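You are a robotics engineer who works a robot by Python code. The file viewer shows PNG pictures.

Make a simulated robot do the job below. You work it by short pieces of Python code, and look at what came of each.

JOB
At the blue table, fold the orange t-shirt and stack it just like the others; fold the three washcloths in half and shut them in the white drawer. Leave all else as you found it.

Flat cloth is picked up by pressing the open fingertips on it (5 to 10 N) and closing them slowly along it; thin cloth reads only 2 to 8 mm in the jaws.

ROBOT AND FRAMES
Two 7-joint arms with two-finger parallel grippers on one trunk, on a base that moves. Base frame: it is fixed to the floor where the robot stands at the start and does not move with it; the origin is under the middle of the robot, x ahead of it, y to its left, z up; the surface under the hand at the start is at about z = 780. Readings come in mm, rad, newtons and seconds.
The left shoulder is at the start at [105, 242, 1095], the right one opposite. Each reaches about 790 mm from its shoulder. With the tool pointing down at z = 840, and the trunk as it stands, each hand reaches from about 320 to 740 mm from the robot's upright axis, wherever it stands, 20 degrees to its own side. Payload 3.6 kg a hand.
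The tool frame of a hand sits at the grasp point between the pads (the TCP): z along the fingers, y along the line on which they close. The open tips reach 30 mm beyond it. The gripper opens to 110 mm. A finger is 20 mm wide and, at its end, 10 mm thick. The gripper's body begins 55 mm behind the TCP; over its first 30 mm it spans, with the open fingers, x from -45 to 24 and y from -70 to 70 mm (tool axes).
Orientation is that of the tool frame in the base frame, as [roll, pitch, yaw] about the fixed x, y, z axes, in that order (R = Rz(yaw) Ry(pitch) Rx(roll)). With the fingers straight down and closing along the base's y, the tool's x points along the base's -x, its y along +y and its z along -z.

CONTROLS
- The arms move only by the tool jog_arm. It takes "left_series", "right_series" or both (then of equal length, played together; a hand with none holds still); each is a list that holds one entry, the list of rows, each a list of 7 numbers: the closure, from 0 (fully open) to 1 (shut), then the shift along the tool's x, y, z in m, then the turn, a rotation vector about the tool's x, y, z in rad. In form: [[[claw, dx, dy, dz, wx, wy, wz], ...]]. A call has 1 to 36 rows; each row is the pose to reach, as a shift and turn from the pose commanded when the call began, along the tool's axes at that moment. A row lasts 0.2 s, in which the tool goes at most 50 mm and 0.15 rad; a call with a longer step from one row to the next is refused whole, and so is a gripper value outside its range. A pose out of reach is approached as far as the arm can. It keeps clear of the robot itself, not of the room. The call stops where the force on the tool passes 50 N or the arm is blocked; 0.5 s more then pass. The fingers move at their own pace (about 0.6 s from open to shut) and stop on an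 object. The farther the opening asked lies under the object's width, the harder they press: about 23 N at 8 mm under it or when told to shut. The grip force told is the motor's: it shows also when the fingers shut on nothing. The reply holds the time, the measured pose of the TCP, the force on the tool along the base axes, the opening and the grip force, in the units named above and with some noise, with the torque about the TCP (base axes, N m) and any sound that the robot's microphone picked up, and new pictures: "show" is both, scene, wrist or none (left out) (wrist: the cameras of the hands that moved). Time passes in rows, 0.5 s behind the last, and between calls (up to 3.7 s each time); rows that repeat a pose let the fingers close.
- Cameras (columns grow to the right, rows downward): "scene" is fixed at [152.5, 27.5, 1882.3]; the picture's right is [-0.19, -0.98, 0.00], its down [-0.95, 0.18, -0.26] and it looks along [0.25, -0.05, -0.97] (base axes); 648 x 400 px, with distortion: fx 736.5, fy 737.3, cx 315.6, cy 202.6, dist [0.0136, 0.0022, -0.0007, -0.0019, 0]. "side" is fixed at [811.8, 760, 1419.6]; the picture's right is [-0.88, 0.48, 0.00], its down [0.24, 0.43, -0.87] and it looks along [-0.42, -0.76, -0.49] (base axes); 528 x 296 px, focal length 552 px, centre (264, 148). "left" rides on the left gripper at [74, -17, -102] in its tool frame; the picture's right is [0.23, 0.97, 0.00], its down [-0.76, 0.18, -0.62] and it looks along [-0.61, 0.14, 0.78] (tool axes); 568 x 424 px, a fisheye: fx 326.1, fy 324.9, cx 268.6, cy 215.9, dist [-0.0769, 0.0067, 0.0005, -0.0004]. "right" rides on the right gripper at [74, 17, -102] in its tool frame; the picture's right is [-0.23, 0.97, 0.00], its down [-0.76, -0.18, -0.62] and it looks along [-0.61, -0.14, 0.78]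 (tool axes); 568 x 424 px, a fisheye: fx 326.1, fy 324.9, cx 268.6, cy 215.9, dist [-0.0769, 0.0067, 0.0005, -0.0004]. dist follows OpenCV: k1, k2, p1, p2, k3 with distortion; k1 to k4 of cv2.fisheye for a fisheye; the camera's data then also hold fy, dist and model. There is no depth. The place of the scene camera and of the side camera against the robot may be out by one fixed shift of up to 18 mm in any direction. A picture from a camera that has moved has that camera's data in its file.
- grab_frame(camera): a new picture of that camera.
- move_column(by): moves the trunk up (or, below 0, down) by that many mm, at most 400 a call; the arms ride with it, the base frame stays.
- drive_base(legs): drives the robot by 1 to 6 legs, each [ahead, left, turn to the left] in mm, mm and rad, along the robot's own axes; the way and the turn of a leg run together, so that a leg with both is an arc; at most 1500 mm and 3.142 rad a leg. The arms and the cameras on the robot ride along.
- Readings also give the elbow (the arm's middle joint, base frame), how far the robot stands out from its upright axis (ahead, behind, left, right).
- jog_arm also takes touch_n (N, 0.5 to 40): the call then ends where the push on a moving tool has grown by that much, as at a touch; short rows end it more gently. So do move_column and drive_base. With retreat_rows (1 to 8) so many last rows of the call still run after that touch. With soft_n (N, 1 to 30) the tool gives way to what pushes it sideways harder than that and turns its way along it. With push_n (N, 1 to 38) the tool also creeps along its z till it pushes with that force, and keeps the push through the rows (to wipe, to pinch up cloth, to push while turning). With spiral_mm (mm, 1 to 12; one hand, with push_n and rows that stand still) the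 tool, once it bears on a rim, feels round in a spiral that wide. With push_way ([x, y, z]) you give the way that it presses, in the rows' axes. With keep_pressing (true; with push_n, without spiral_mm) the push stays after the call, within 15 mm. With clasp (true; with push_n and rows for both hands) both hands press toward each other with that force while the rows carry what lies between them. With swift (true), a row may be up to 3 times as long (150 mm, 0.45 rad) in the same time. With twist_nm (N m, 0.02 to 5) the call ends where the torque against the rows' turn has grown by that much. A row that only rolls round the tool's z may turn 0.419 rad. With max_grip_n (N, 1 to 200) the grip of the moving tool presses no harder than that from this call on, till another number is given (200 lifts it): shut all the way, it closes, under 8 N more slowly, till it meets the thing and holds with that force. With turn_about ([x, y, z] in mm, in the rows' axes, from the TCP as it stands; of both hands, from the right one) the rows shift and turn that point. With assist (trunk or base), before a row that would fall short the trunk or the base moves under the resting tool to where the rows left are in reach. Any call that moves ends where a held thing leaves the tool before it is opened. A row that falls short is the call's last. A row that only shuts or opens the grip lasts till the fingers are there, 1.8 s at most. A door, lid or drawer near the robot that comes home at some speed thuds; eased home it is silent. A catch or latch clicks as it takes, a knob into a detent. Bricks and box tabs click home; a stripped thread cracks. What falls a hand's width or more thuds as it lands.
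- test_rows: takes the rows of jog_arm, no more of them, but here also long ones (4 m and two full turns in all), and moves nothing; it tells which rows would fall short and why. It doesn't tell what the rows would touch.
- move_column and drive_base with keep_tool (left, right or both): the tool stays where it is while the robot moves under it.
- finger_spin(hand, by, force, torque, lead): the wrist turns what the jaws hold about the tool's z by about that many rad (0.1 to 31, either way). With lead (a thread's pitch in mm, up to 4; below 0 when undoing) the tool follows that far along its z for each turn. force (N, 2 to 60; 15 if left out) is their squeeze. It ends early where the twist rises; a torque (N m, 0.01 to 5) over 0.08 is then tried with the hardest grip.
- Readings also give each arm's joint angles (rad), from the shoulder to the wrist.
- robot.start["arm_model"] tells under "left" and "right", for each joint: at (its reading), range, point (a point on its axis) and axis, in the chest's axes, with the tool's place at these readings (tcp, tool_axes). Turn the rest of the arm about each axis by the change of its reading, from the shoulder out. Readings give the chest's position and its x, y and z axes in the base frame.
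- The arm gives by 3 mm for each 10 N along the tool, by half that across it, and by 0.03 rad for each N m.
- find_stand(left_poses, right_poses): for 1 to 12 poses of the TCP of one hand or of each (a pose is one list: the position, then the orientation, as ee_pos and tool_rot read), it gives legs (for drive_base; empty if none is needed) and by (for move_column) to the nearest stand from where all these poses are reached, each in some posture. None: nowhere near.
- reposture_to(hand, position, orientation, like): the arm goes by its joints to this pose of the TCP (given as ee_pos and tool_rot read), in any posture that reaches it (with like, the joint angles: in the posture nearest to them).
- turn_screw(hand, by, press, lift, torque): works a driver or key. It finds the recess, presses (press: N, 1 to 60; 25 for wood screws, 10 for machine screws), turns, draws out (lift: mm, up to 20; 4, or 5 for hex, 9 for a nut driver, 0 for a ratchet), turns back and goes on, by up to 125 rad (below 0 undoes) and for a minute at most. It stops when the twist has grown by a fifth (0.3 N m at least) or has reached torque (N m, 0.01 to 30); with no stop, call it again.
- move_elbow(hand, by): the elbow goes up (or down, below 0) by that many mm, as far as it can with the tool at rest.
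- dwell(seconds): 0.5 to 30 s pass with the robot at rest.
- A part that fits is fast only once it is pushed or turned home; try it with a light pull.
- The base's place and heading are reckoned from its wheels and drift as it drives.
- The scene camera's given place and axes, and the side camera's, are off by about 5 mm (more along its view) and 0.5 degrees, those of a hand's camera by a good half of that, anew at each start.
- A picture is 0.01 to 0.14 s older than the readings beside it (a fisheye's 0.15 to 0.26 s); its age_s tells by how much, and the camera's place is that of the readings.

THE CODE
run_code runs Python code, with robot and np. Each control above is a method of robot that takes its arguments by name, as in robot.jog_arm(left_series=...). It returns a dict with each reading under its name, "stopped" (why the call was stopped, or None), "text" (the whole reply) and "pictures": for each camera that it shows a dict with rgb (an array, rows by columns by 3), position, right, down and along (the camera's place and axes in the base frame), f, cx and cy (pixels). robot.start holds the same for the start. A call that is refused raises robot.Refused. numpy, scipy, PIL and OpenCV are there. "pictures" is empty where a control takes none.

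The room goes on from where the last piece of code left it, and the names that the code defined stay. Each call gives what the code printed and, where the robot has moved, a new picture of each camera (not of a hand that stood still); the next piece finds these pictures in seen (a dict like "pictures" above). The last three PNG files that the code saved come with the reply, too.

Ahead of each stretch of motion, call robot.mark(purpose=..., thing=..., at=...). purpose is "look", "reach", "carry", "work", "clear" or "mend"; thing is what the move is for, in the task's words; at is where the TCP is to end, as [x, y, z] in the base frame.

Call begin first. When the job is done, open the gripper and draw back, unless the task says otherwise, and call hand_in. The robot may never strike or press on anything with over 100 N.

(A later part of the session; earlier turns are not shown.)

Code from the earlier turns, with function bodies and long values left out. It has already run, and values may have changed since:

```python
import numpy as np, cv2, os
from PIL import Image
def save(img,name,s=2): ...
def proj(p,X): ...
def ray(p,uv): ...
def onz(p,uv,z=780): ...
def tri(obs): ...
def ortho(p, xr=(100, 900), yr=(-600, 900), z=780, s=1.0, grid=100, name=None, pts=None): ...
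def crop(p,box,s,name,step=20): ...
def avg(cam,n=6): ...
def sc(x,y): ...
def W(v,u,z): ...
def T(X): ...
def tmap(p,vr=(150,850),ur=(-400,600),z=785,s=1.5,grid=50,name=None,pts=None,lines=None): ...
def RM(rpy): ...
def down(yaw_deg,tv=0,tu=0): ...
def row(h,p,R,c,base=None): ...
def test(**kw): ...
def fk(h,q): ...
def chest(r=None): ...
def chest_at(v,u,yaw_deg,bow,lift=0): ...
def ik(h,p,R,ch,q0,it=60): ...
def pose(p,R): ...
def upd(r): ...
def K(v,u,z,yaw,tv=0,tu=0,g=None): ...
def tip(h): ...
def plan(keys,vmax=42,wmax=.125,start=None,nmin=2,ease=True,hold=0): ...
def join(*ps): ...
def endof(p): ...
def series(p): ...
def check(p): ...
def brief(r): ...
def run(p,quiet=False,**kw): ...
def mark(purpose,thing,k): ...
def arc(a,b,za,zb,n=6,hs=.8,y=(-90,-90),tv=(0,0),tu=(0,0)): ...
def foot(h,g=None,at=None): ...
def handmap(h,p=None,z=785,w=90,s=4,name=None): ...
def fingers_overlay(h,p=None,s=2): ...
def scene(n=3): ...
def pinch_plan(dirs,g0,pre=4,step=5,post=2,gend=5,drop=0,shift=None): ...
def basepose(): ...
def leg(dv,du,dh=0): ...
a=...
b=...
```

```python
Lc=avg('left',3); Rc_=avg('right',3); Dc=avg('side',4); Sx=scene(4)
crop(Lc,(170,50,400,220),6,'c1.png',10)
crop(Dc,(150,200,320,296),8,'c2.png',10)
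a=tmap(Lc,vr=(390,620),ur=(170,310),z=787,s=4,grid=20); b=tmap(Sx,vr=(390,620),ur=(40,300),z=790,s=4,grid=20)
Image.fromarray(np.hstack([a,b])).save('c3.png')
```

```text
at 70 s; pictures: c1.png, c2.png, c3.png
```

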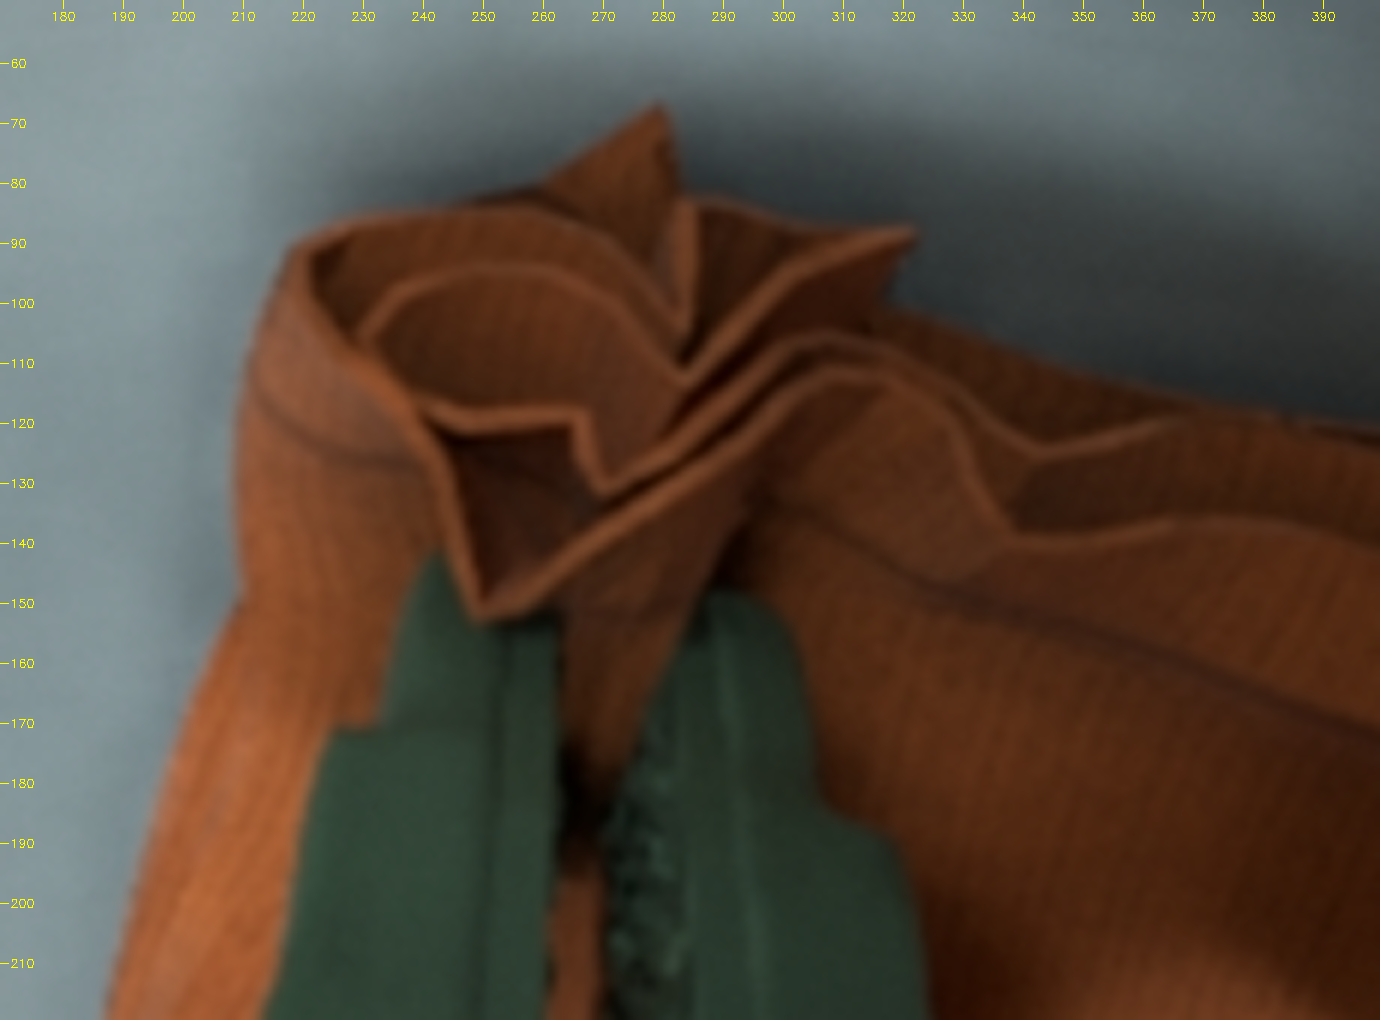

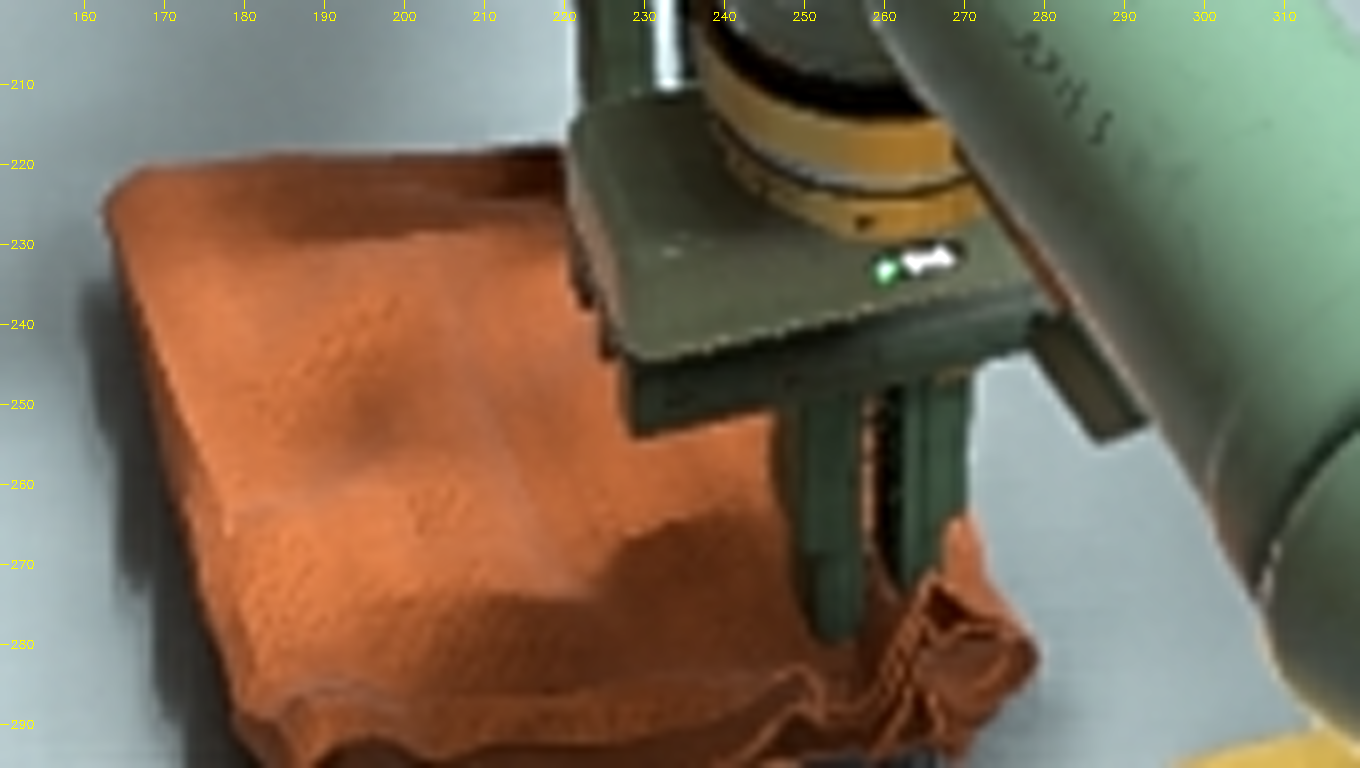

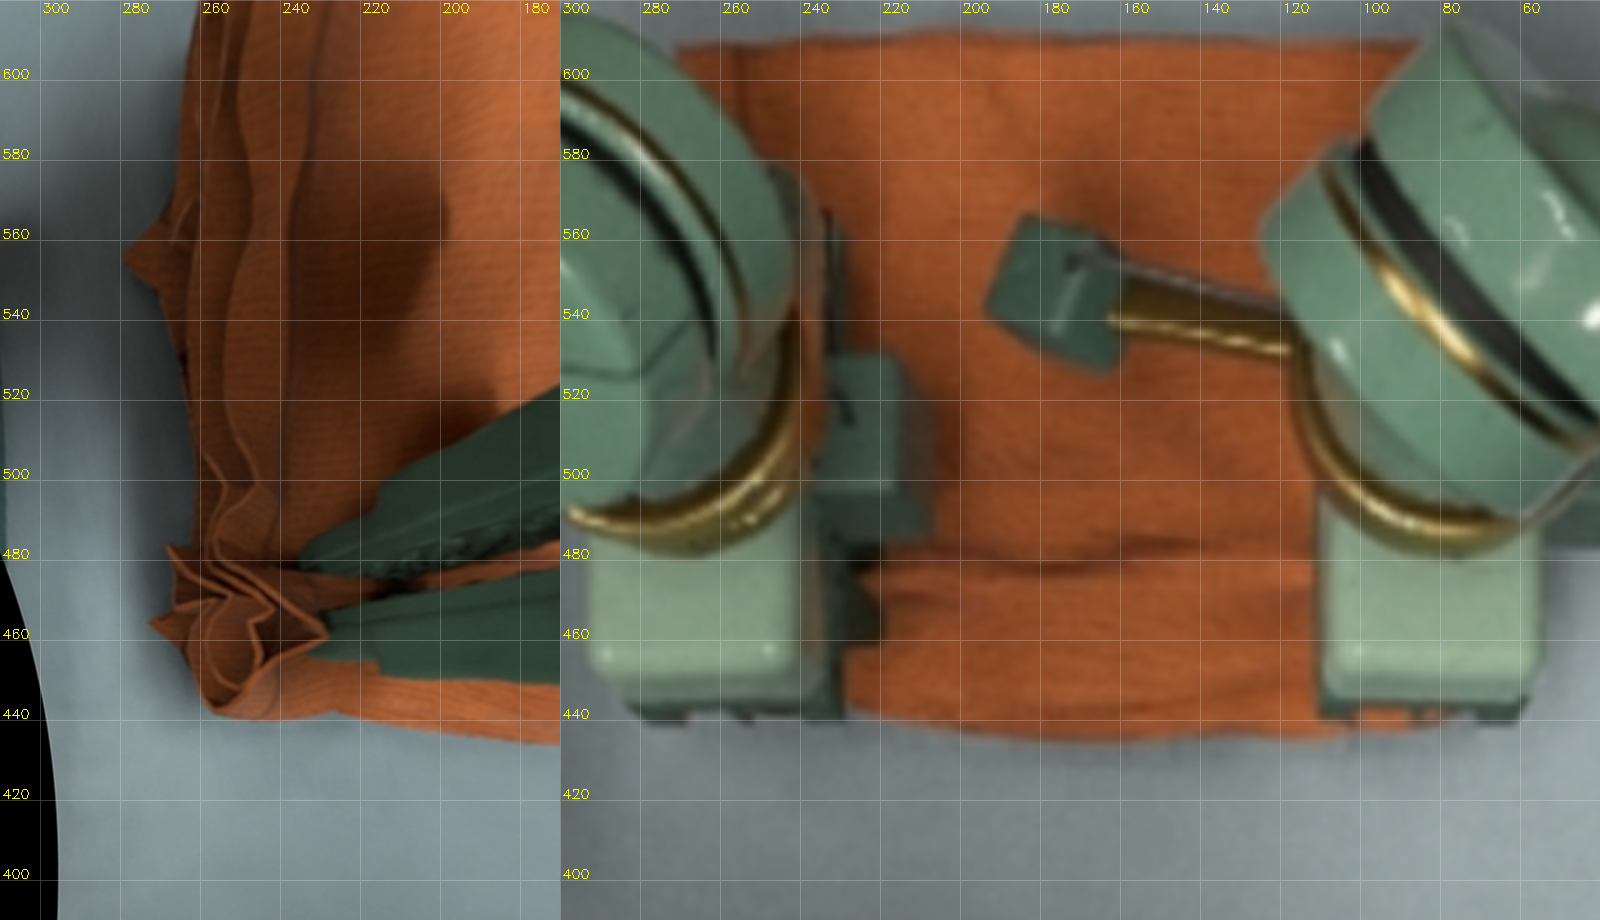

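```python
p=plan({'left':[K(474,227,845,-90,4,-6)],'right':[K(473,91,840,-90,4,8)]},vmax=20)
mark('carry','orange t-shirt',K(385,228,968,-90,0,-6))
r=run(p)
crop(avg('side',3),(150,170,330,296),8,'c2.png',10)
```

```text
t=71.2 stopped=None
 left: tip=[475.4 226.9 841.3] gap=5.4 grip=23.5 F=[-0.1, -0.4, -0.2] q=[ 1.52  0.59 -1.35  2.02  1.95 -1.97  0.6 ]
 right: tip=[473.9  90.5 836.6] gap=7.5 grip=14.5 F=[0.2, 0.2, -0.3] q=[ 1.7   0.45 -1.57  1.85 -2.21  1.67 -0.82] 
 left joints allow a turn about the tool's z of: [4.014, -2.618] | right joints allow a turn about the tool's z of: [4.189, -2.269]
at 71 s; pictures: scene, right, left, side, c2.png
```

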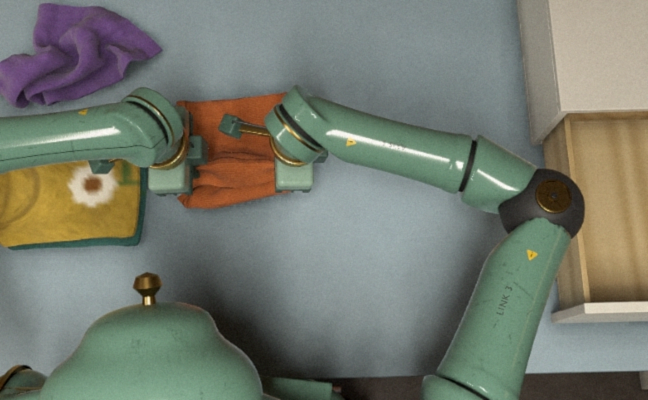

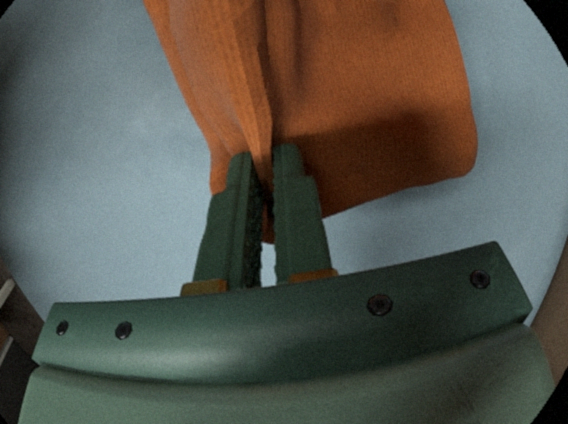

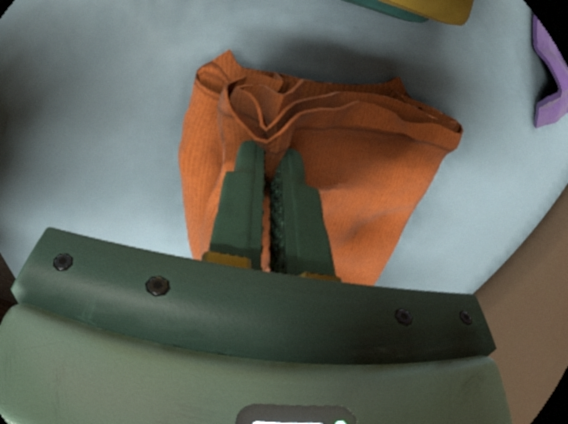

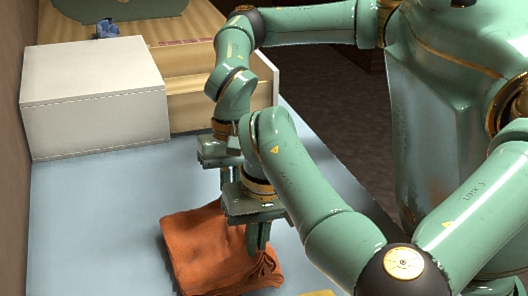

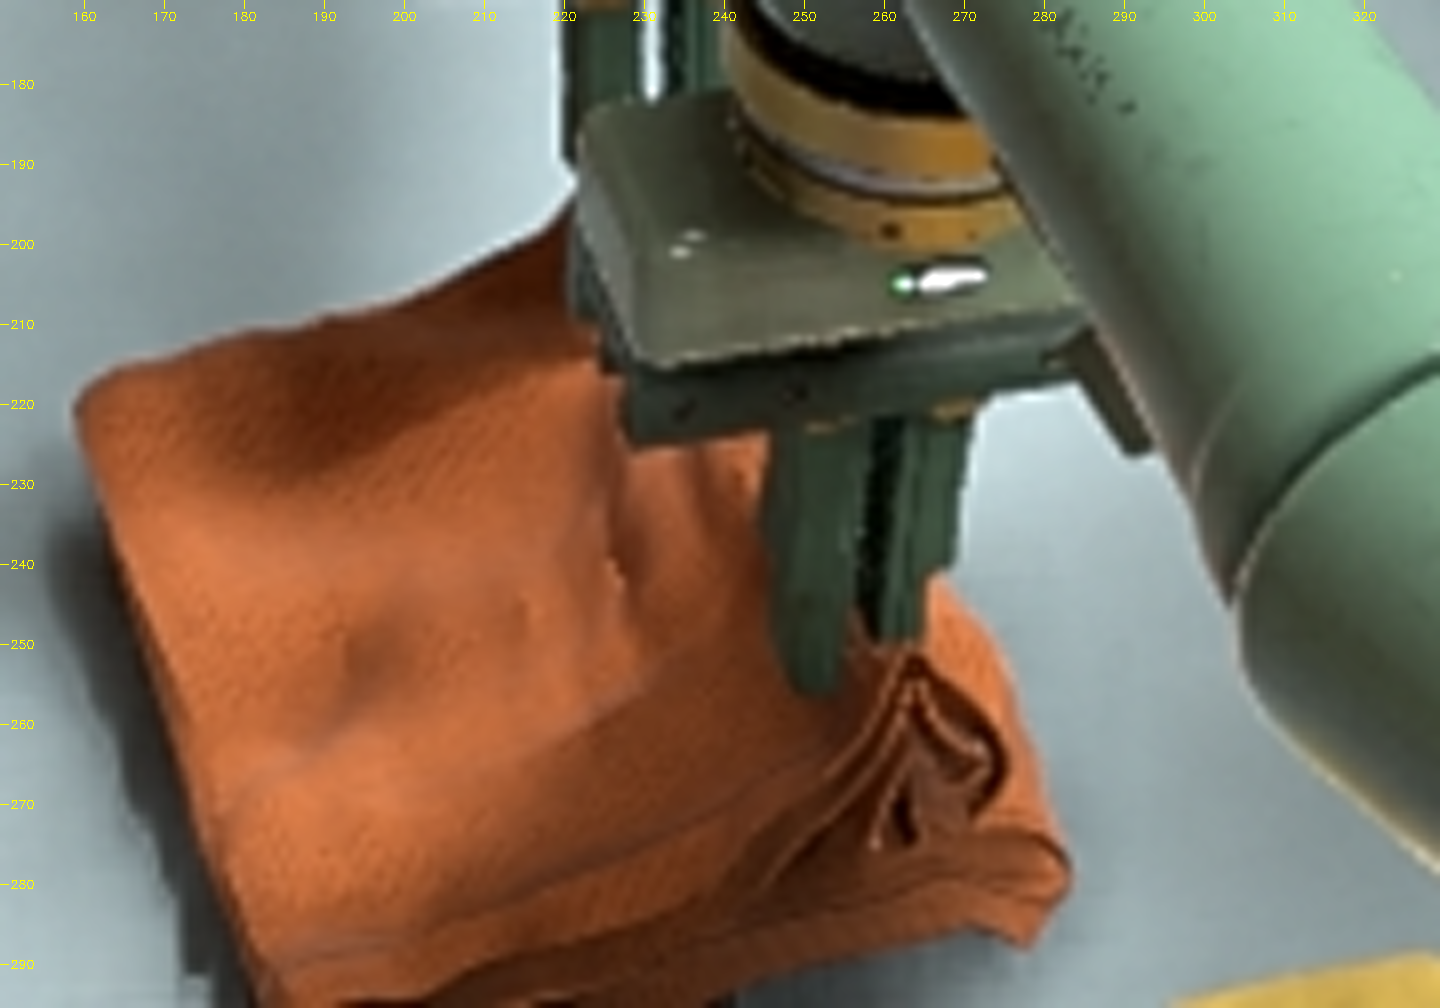

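```python
a=plan({'left':[K(471,226,792.5,-90,0,-6)],'right':[K(470,91,787.5,-90,0,8)]},vmax=25)
gs=[14,22,30,38,46]
b={'left':[],'right':[]}
for g in gs:
    for h,(v0,u0,z0,tu) in {'left':(471,226,792.5,-6),'right':(470,91,787.5,8)}.items():
        k_=K(v0-(g-6)/2,u0,z0,-90,0,tu,g=g); b[h].append((k_[0]-30*k_[1][:,2],k_[1],k_[2]))
c=plan({'left':[K(450,227,815,-90,2,-6,g=48),K(440,226,832,-90,6,-6,g=70)],'right':[K(449,91,812,-90,2,8,g=48),K(438,92,830,-90,6,8,g=70)]},start=endof(b),vmax=20,hold=1)
p=join(a,b,c); print(check(p))
mark('mend','orange t-shirt (grip anew round all layers)',K(440,226,832,-90,6,-6))
r=run(p,show='both')
H=r['pictures']
Image.fromarray(np.hstack([handmap('left',H['left'],z=798,w=90),handmap('right',H['right'],z=796,w=90)])).save('c1.png')
crop(avg('side',3),(150,170,330,296),8,'c2.png',10)
```

```text
13 rows: every row is in reach
t=76.2 stopped=None
 left: tip=[440.4 226.8 831.8] gap=70.0 grip=0.0 F=[0.1, 0.0, 0.0] q=[ 1.5   0.6  -1.4   2.17  1.89 -1.98  0.74]
 right: tip=[437.7  92.5 829.7] gap=70.3 grip=0.0 F=[0.3, -0.1, -0.2] q=[ 1.68  0.49 -1.6   2.03 -2.3   1.66 -0.66] 
 left joints allow a turn about the tool's z of: [4.014, -2.269] | right joints allow a turn about the tool's z of: [4.014, -2.618]
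at 76 s; pictures: scene, right, left, side, c1.png, c2.png
```

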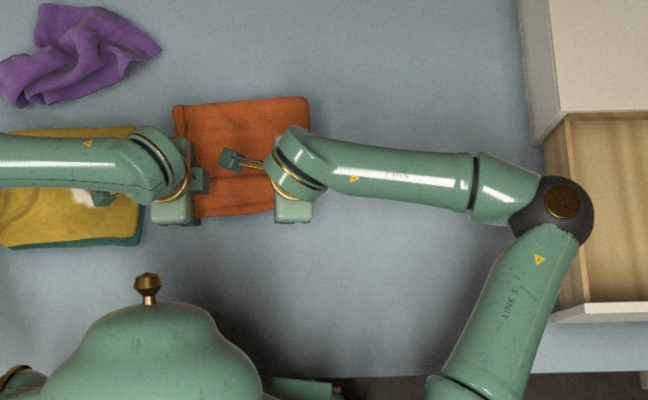

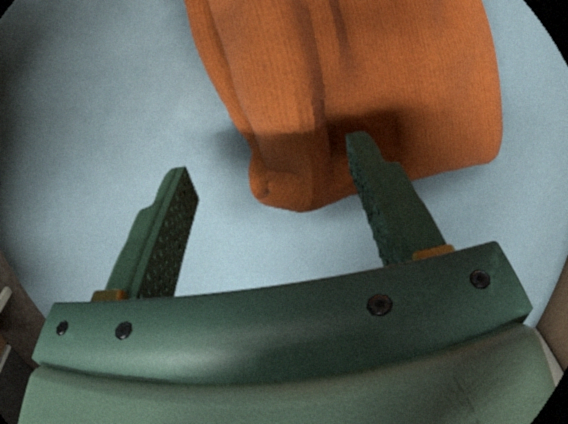

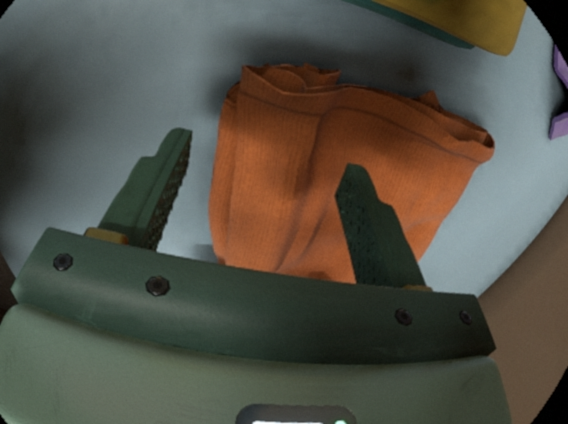

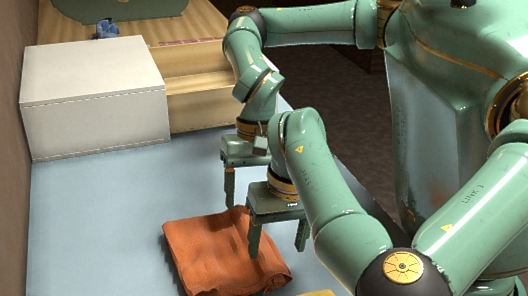

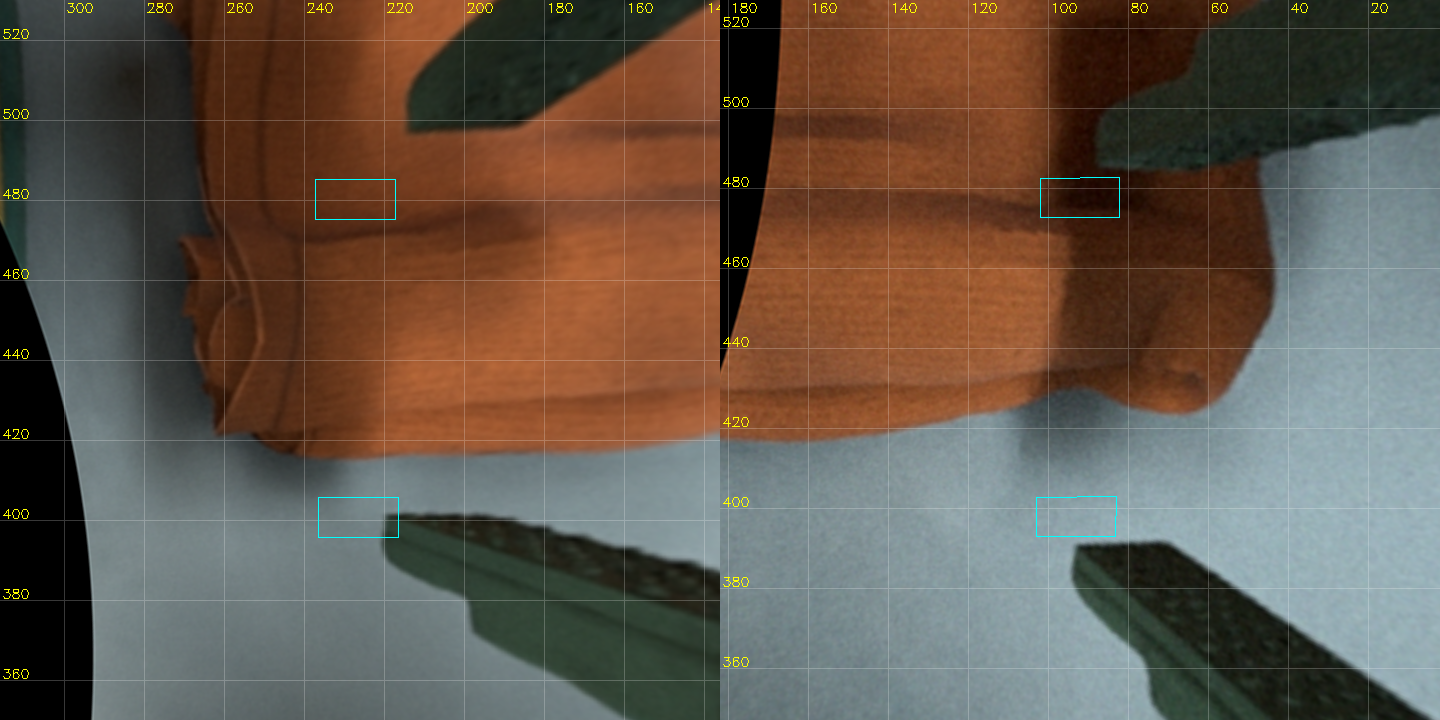

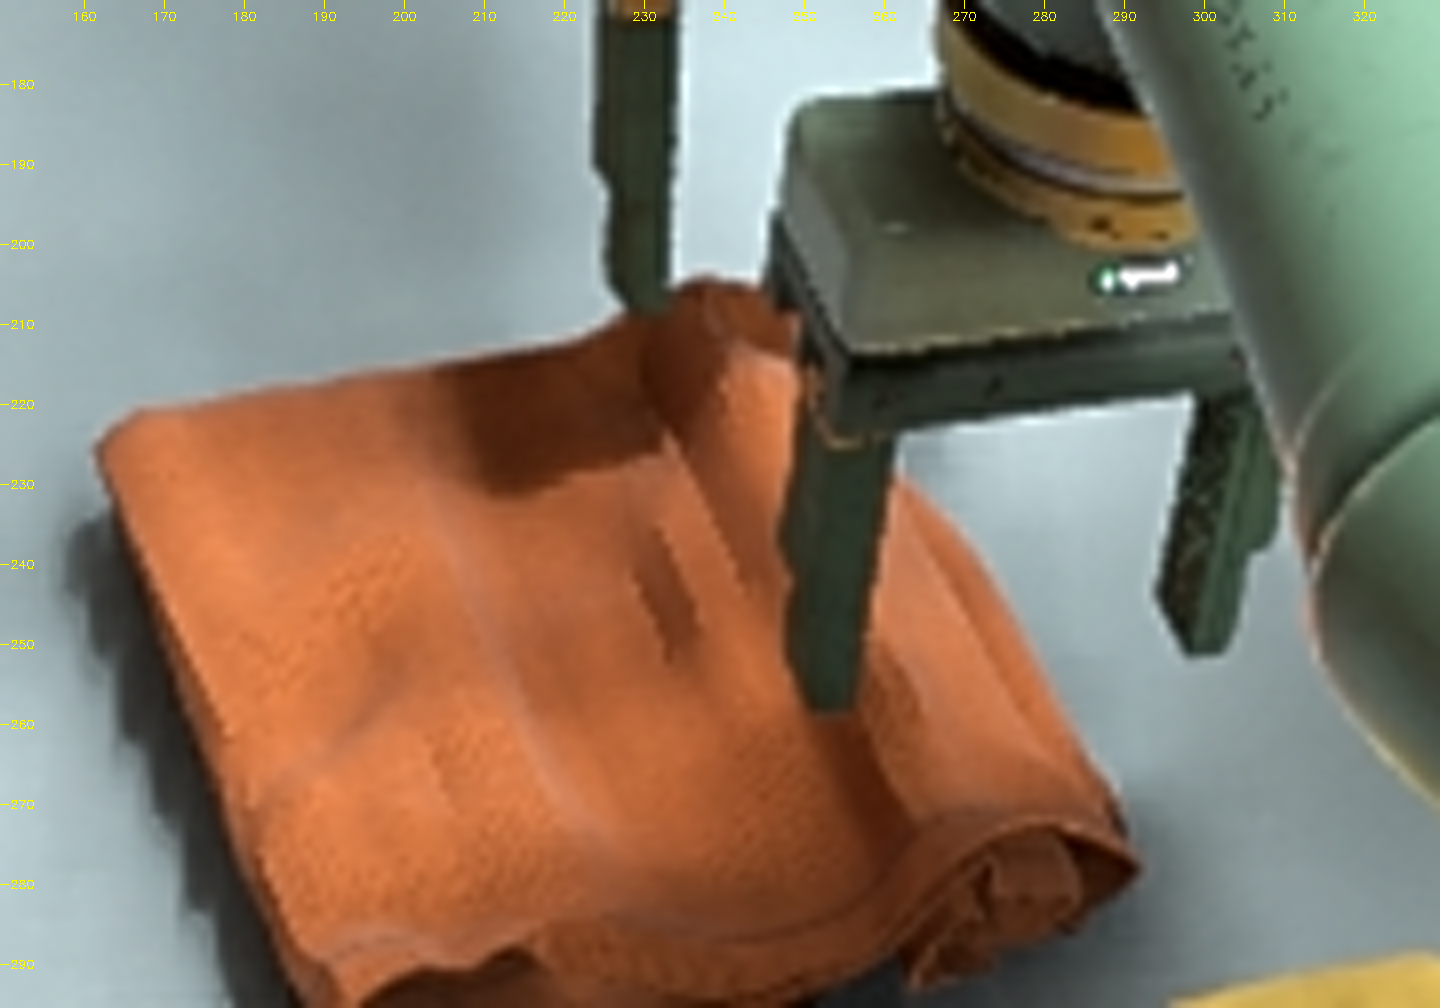

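```python
a=plan({'left':[K(443,226,797,-90,5,-5)],'right':[K(450,93,793,-90,5,6)]},vmax=20)
print(check(a))
mark('mend','orange t-shirt (grip anew round all layers)',K(470,226,788,-90,5,-5))
r=run(a,quiet=True)
r=run(pinch_plan({'left':(1,0),'right':(1,0)},70,pre=5,gend=15,step=6),push_n=9)
```

```text
3 rows: every row is in reach
t=81.3 stopped=None
 left: tip=[470.9 223.2 786. ] gap=9.4 grip=23.0 F=[-0.7, -2.3, 9.3] q=[ 1.39  0.57 -1.39  2.    1.75 -1.9   0.56]
 right: tip=[478.2  94.4 784.1] gap=11.1 grip=20.9 F=[-1.8, 1.5, 9.2] q=[ 1.63  0.4  -1.65  1.78 -2.28  1.59 -0.78] 
 left joints allow a turn about the tool's z of: [3.665, -2.443] | right joints allow a turn about the tool's z of: [4.189, -2.443]
at 81 s; pictures: scene, right, left, side
```

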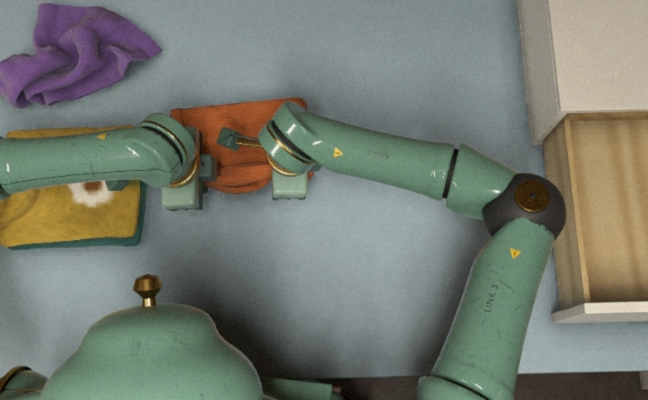

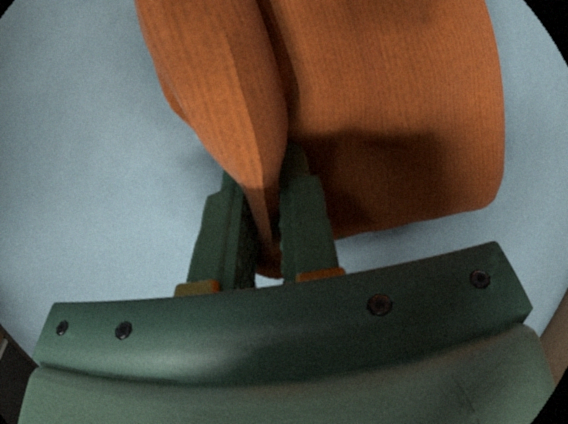

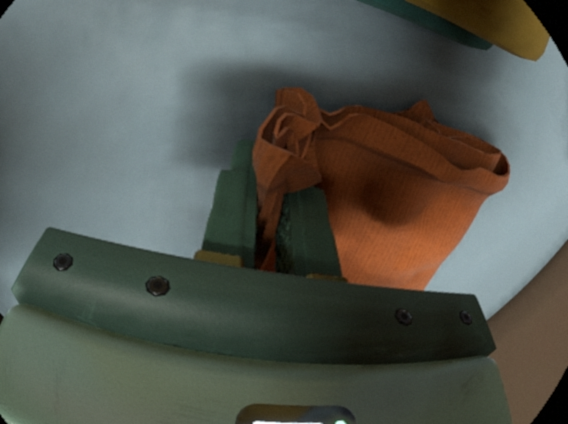

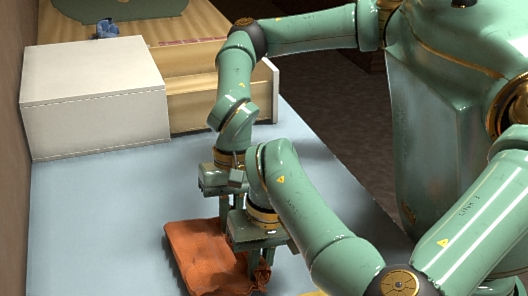

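```python
p=plan({'left':[K(476,225,855,-90,4,-5)],'right':[K(482,93,852,-90,4,6)]},vmax=22)
mark('carry','orange t-shirt',K(385,228,968,-90,0,-6))
r=run(p)
crop(avg('side',3),(150,170,330,296),8,'c2.png',10)
```

```text
t=82.8 stopped=None
 left: tip=[477.3 224.7 851.2] gap=9.2 grip=22.5 F=[0.0, -1.8, -0.2] q=[ 1.58  0.57 -1.39  2.    2.01 -1.98  0.61]
 right: tip=[482.7  92.4 848.6] gap=10.9 grip=20.3 F=[0.4, 1.7, -0.1] q=[ 1.76  0.41 -1.6   1.81 -2.18  1.7  -0.82] 
 left joints allow a turn about the tool's z of: [4.014, -2.618] | right joints allow a turn about the tool's z of: [4.189, -2.269]
at 83 s; pictures: scene, right, left, side, c2.png
```

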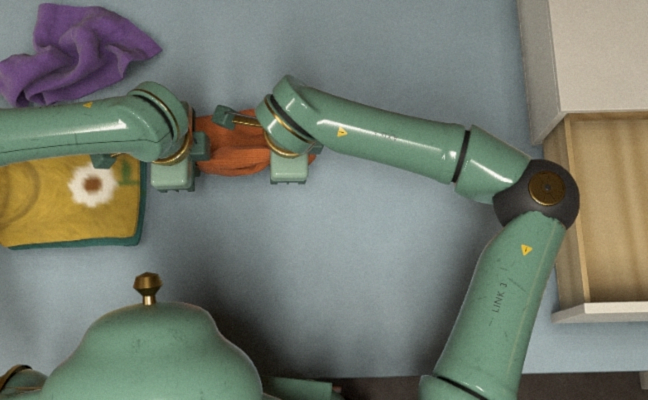

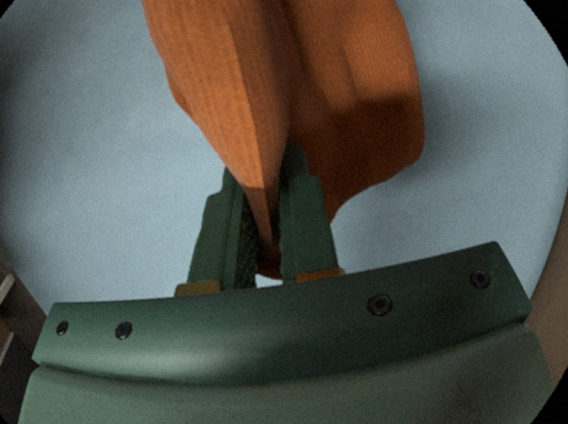

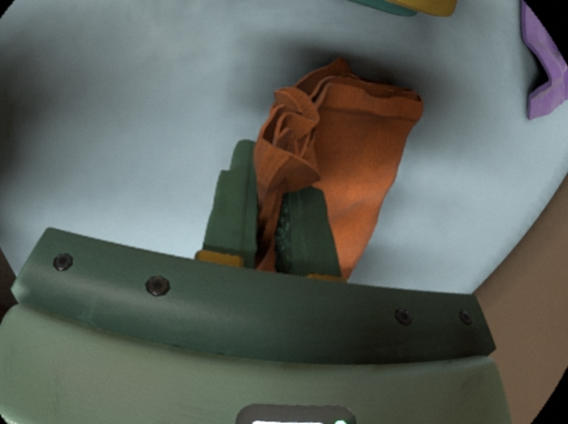

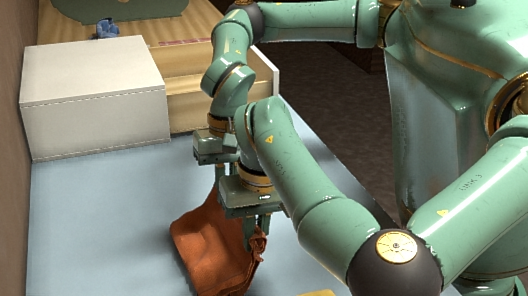

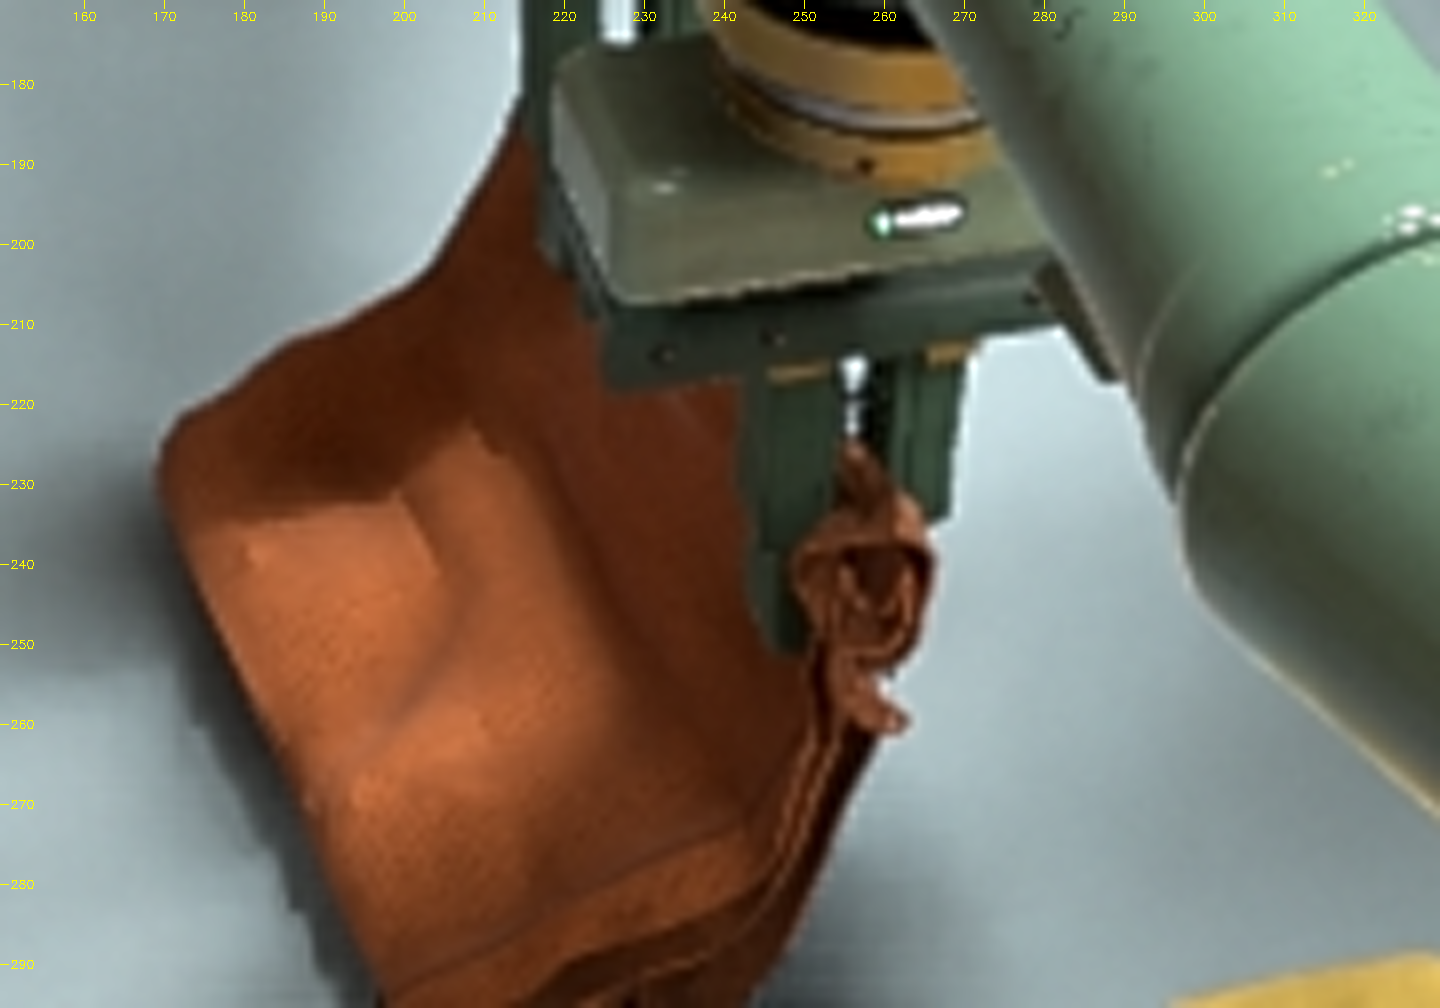

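```python
p=plan({'left':[K(465,224.5,915,-90,2,-5),K(392,224,968,-90,0,-5)],'right':[K(468,93,912,-90,2,6),K(392,93.5,965,-90,0,6)]},vmax=26)
print(check(p))
mark('carry','orange t-shirt',K(392,482,968,-90,0,-5))
r=run(p,show='both')
crop(r['pictures']['side'],(180,100,420,296),6,'c2.png',10)
```

```text
8 rows: every row is in reach
t=84.9 stopped=None
 left: tip=[392.1 224.7 967.9] gap=9.2 grip=22.6 F=[-0.2, -1.6, -0.2] q=[ 1.95  0.57 -1.38  2.2   2.46 -2.    0.89]
 right: tip=[391.9  93.7 964.7] gap=10.8 grip=20.4 F=[0.9, 1.5, -0.4] q=[ 1.97  0.47 -1.43  2.07 -1.96  1.93 -0.7 ] 
 left joints allow a turn about the tool's z of: [4.363, -3.142] | right joints allow a turn about the tool's z of: [4.189, -2.269]
Traceback (most recent call last):
  File "code46", line 6, in <module>
    crop(r['pictures']['side'],(180,100,420,296),6,'c2.png',10)
         ~~~~~~~~~~~~~^^^^^^^^
KeyError: 'side'
at 85 s; pictures: scene, right, left, side
```

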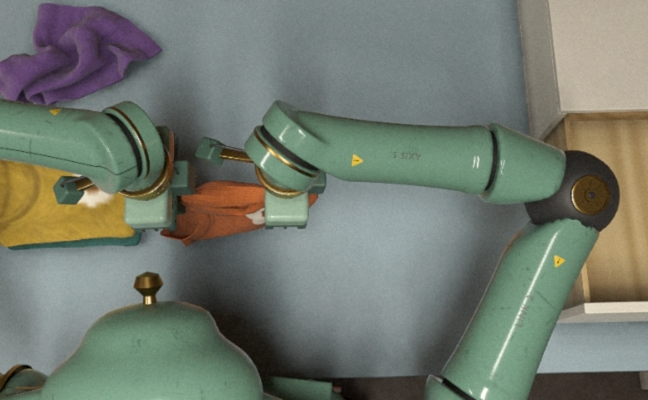

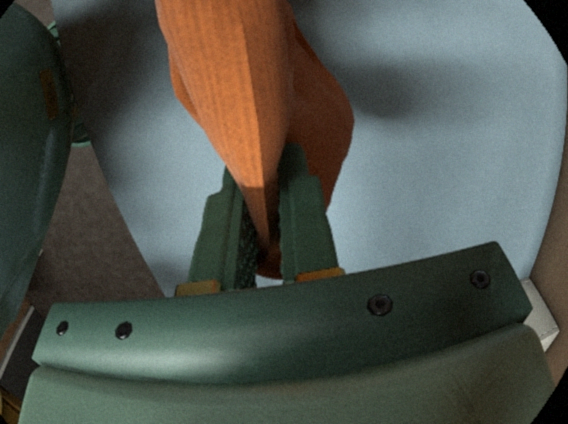

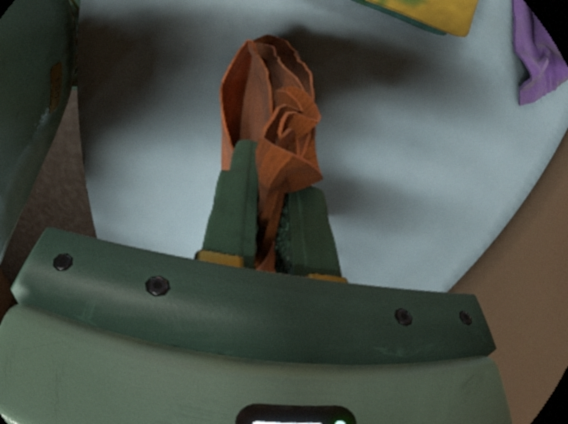

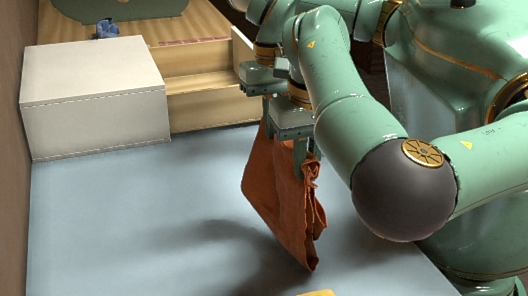

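```python
Dc=avg('side',4); Sx=scene(4); Lc=avg('left',2)
crop(Dc,(220,100,380,296),6,'c1.png',10)
crop(Sx,(130,150,350,270),6,'c2.png',10)
crop(Lc,(190,10,360,220),5,'c3.png',10)
for uv in [(312,271),(241,190)]:
    d=ray(Dc,uv)[0]; print([T(Dc['position']+d*(z-Dc['position'][2])/d[2]).round() for z in (800,820,840,860)])
```

```text
[array([376., 256., 800.]), array([385., 277., 820.]), array([395., 297., 840.]), array([405., 317., 860.])]
[array([415., -10., 800.]), array([423.,  19., 820.]), array([432.,  48., 840.]), array([440.,  76., 860.])]
at 89 s; pictures: c1.png, c2.png, c3.png
```

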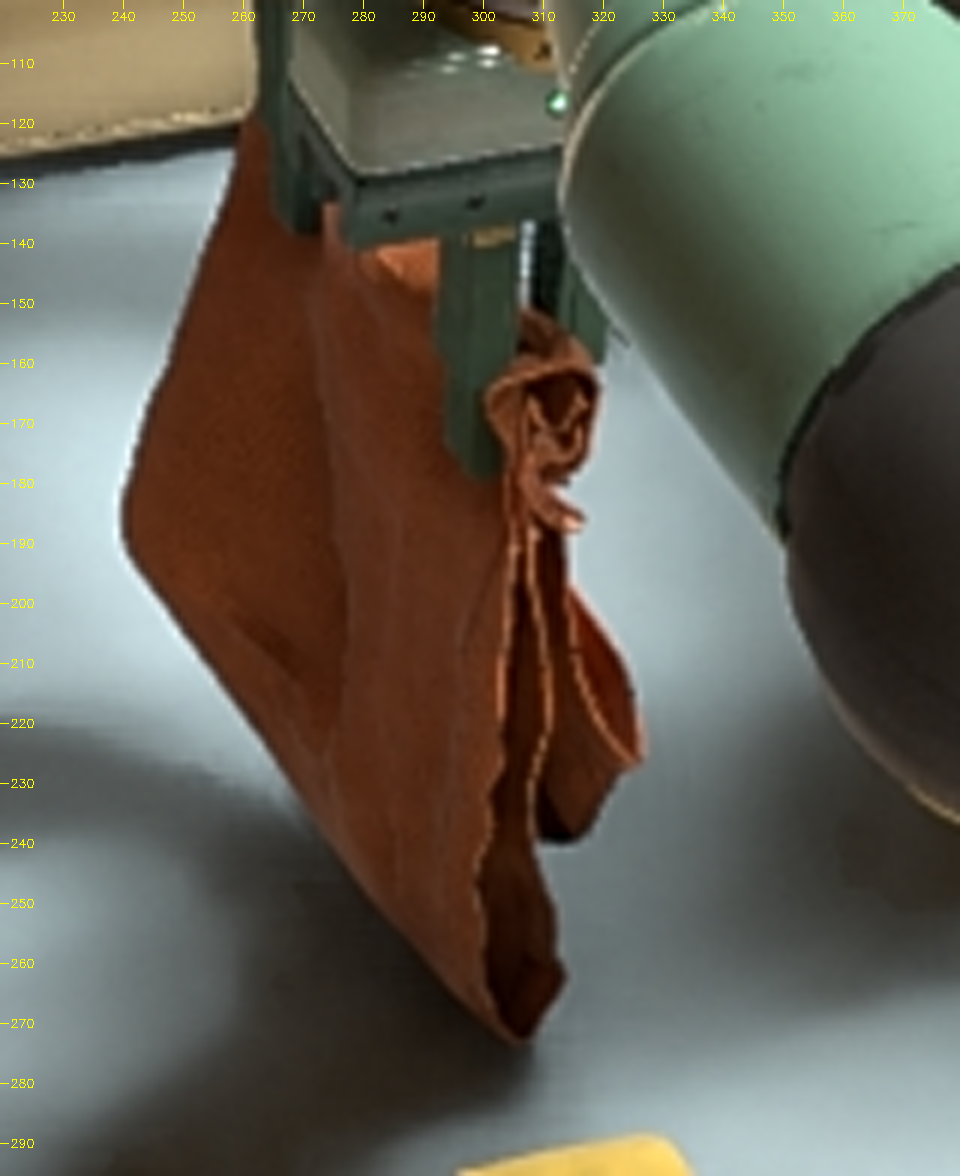

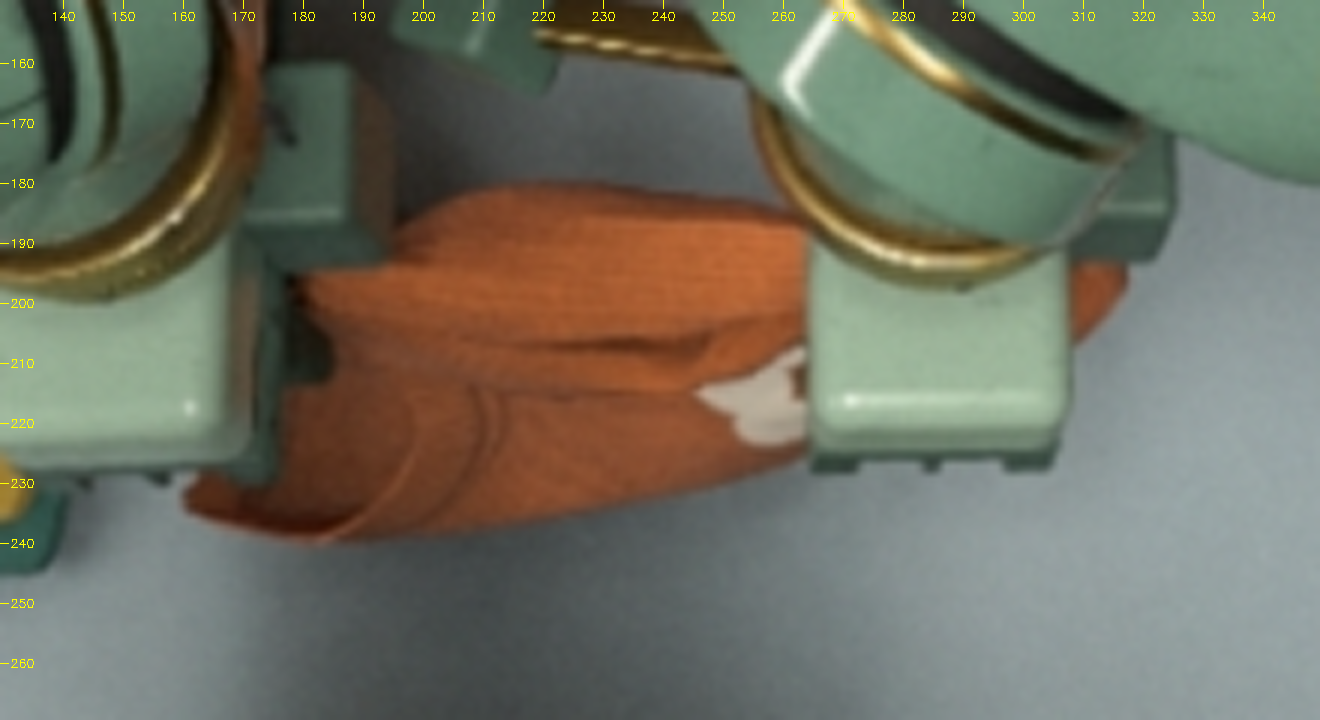

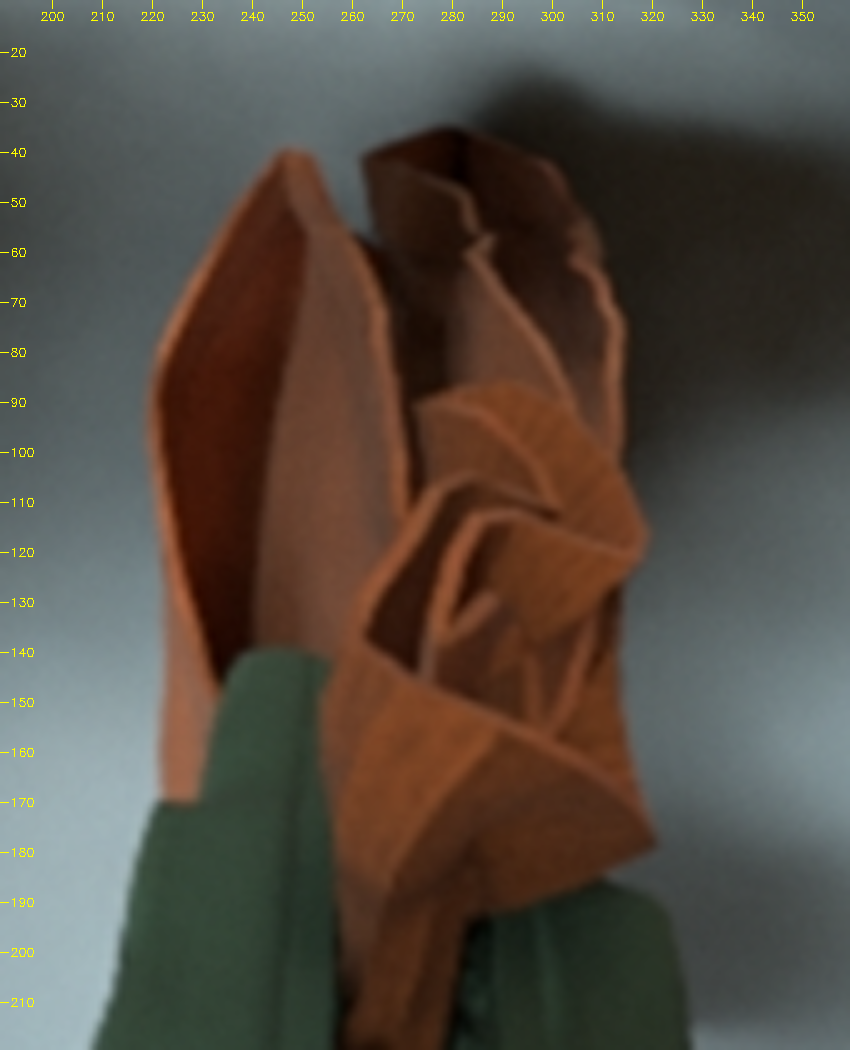

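```python
Rc_=avg('right',2)
for n,o in {'hem_low':[(Dc,(305.5,273)),(Lc,(281,35))],'hem_low2':[(Dc,(313.5,262)),(Lc,(263,41))],'collar_tip':[(Dc,(326,226)),(Lc,(247,39.5)),(Sx,(160,232))],
  'shoulder':[(Dc,(314,239)),(Lc,(262,56))],'foldcorner':[(Dc,(240.5,187)),(Rc_,(353,122))],'foldcorner2':[(Dc,(240.5,187)),(Sx,(317,196))]}.items():
    X,e=tri(o); print(n,T(X).round(1),e)
print(T(Lc['position']),T(Rc_['position']))
a=tmap(Lc,vr=(430,640),ur=(280,400),z=818,s=3,grid=20); b=tmap(Sx,vr=(350,600),ur=(280,560),z=818,s=3,grid=20)
Image.fromarray(a).save('c1.png');Image.fromarray(b).save('c2.png')
```

```text
hem_low [390.9 258.3 802.7] [array([-1.6, -0.4]), array([-2.1, -2. ])]
hem_low2 [375.8 252.2 816.8] [array([-2.2, -0.5]), array([-3. , -2.8])]
collar_tip [366.7 266.2 897.4] [array([-3.4, -0.4]), array([-2.3, -0.4]), array([-1.9,  2.4])]
shoulder [376.8 250.6 863.6] [array([-2.4, -0.7]), array([-3.8, -3.8])]
foldcorner [446.9  79.6 872. ] [array([-2.6, -0.9]), array([-6.2, -2.5])]
foldcorner2 [430.9  46.9 845.6] [array([0.7, 0.2]), array([ 0.4, -0.9])]
[ 374.63716587  308.70044371 1093.5       ] [ 408.98418297  153.40986957 1104.1       ]
at 89 s; pictures: c1.png, c2.png
```

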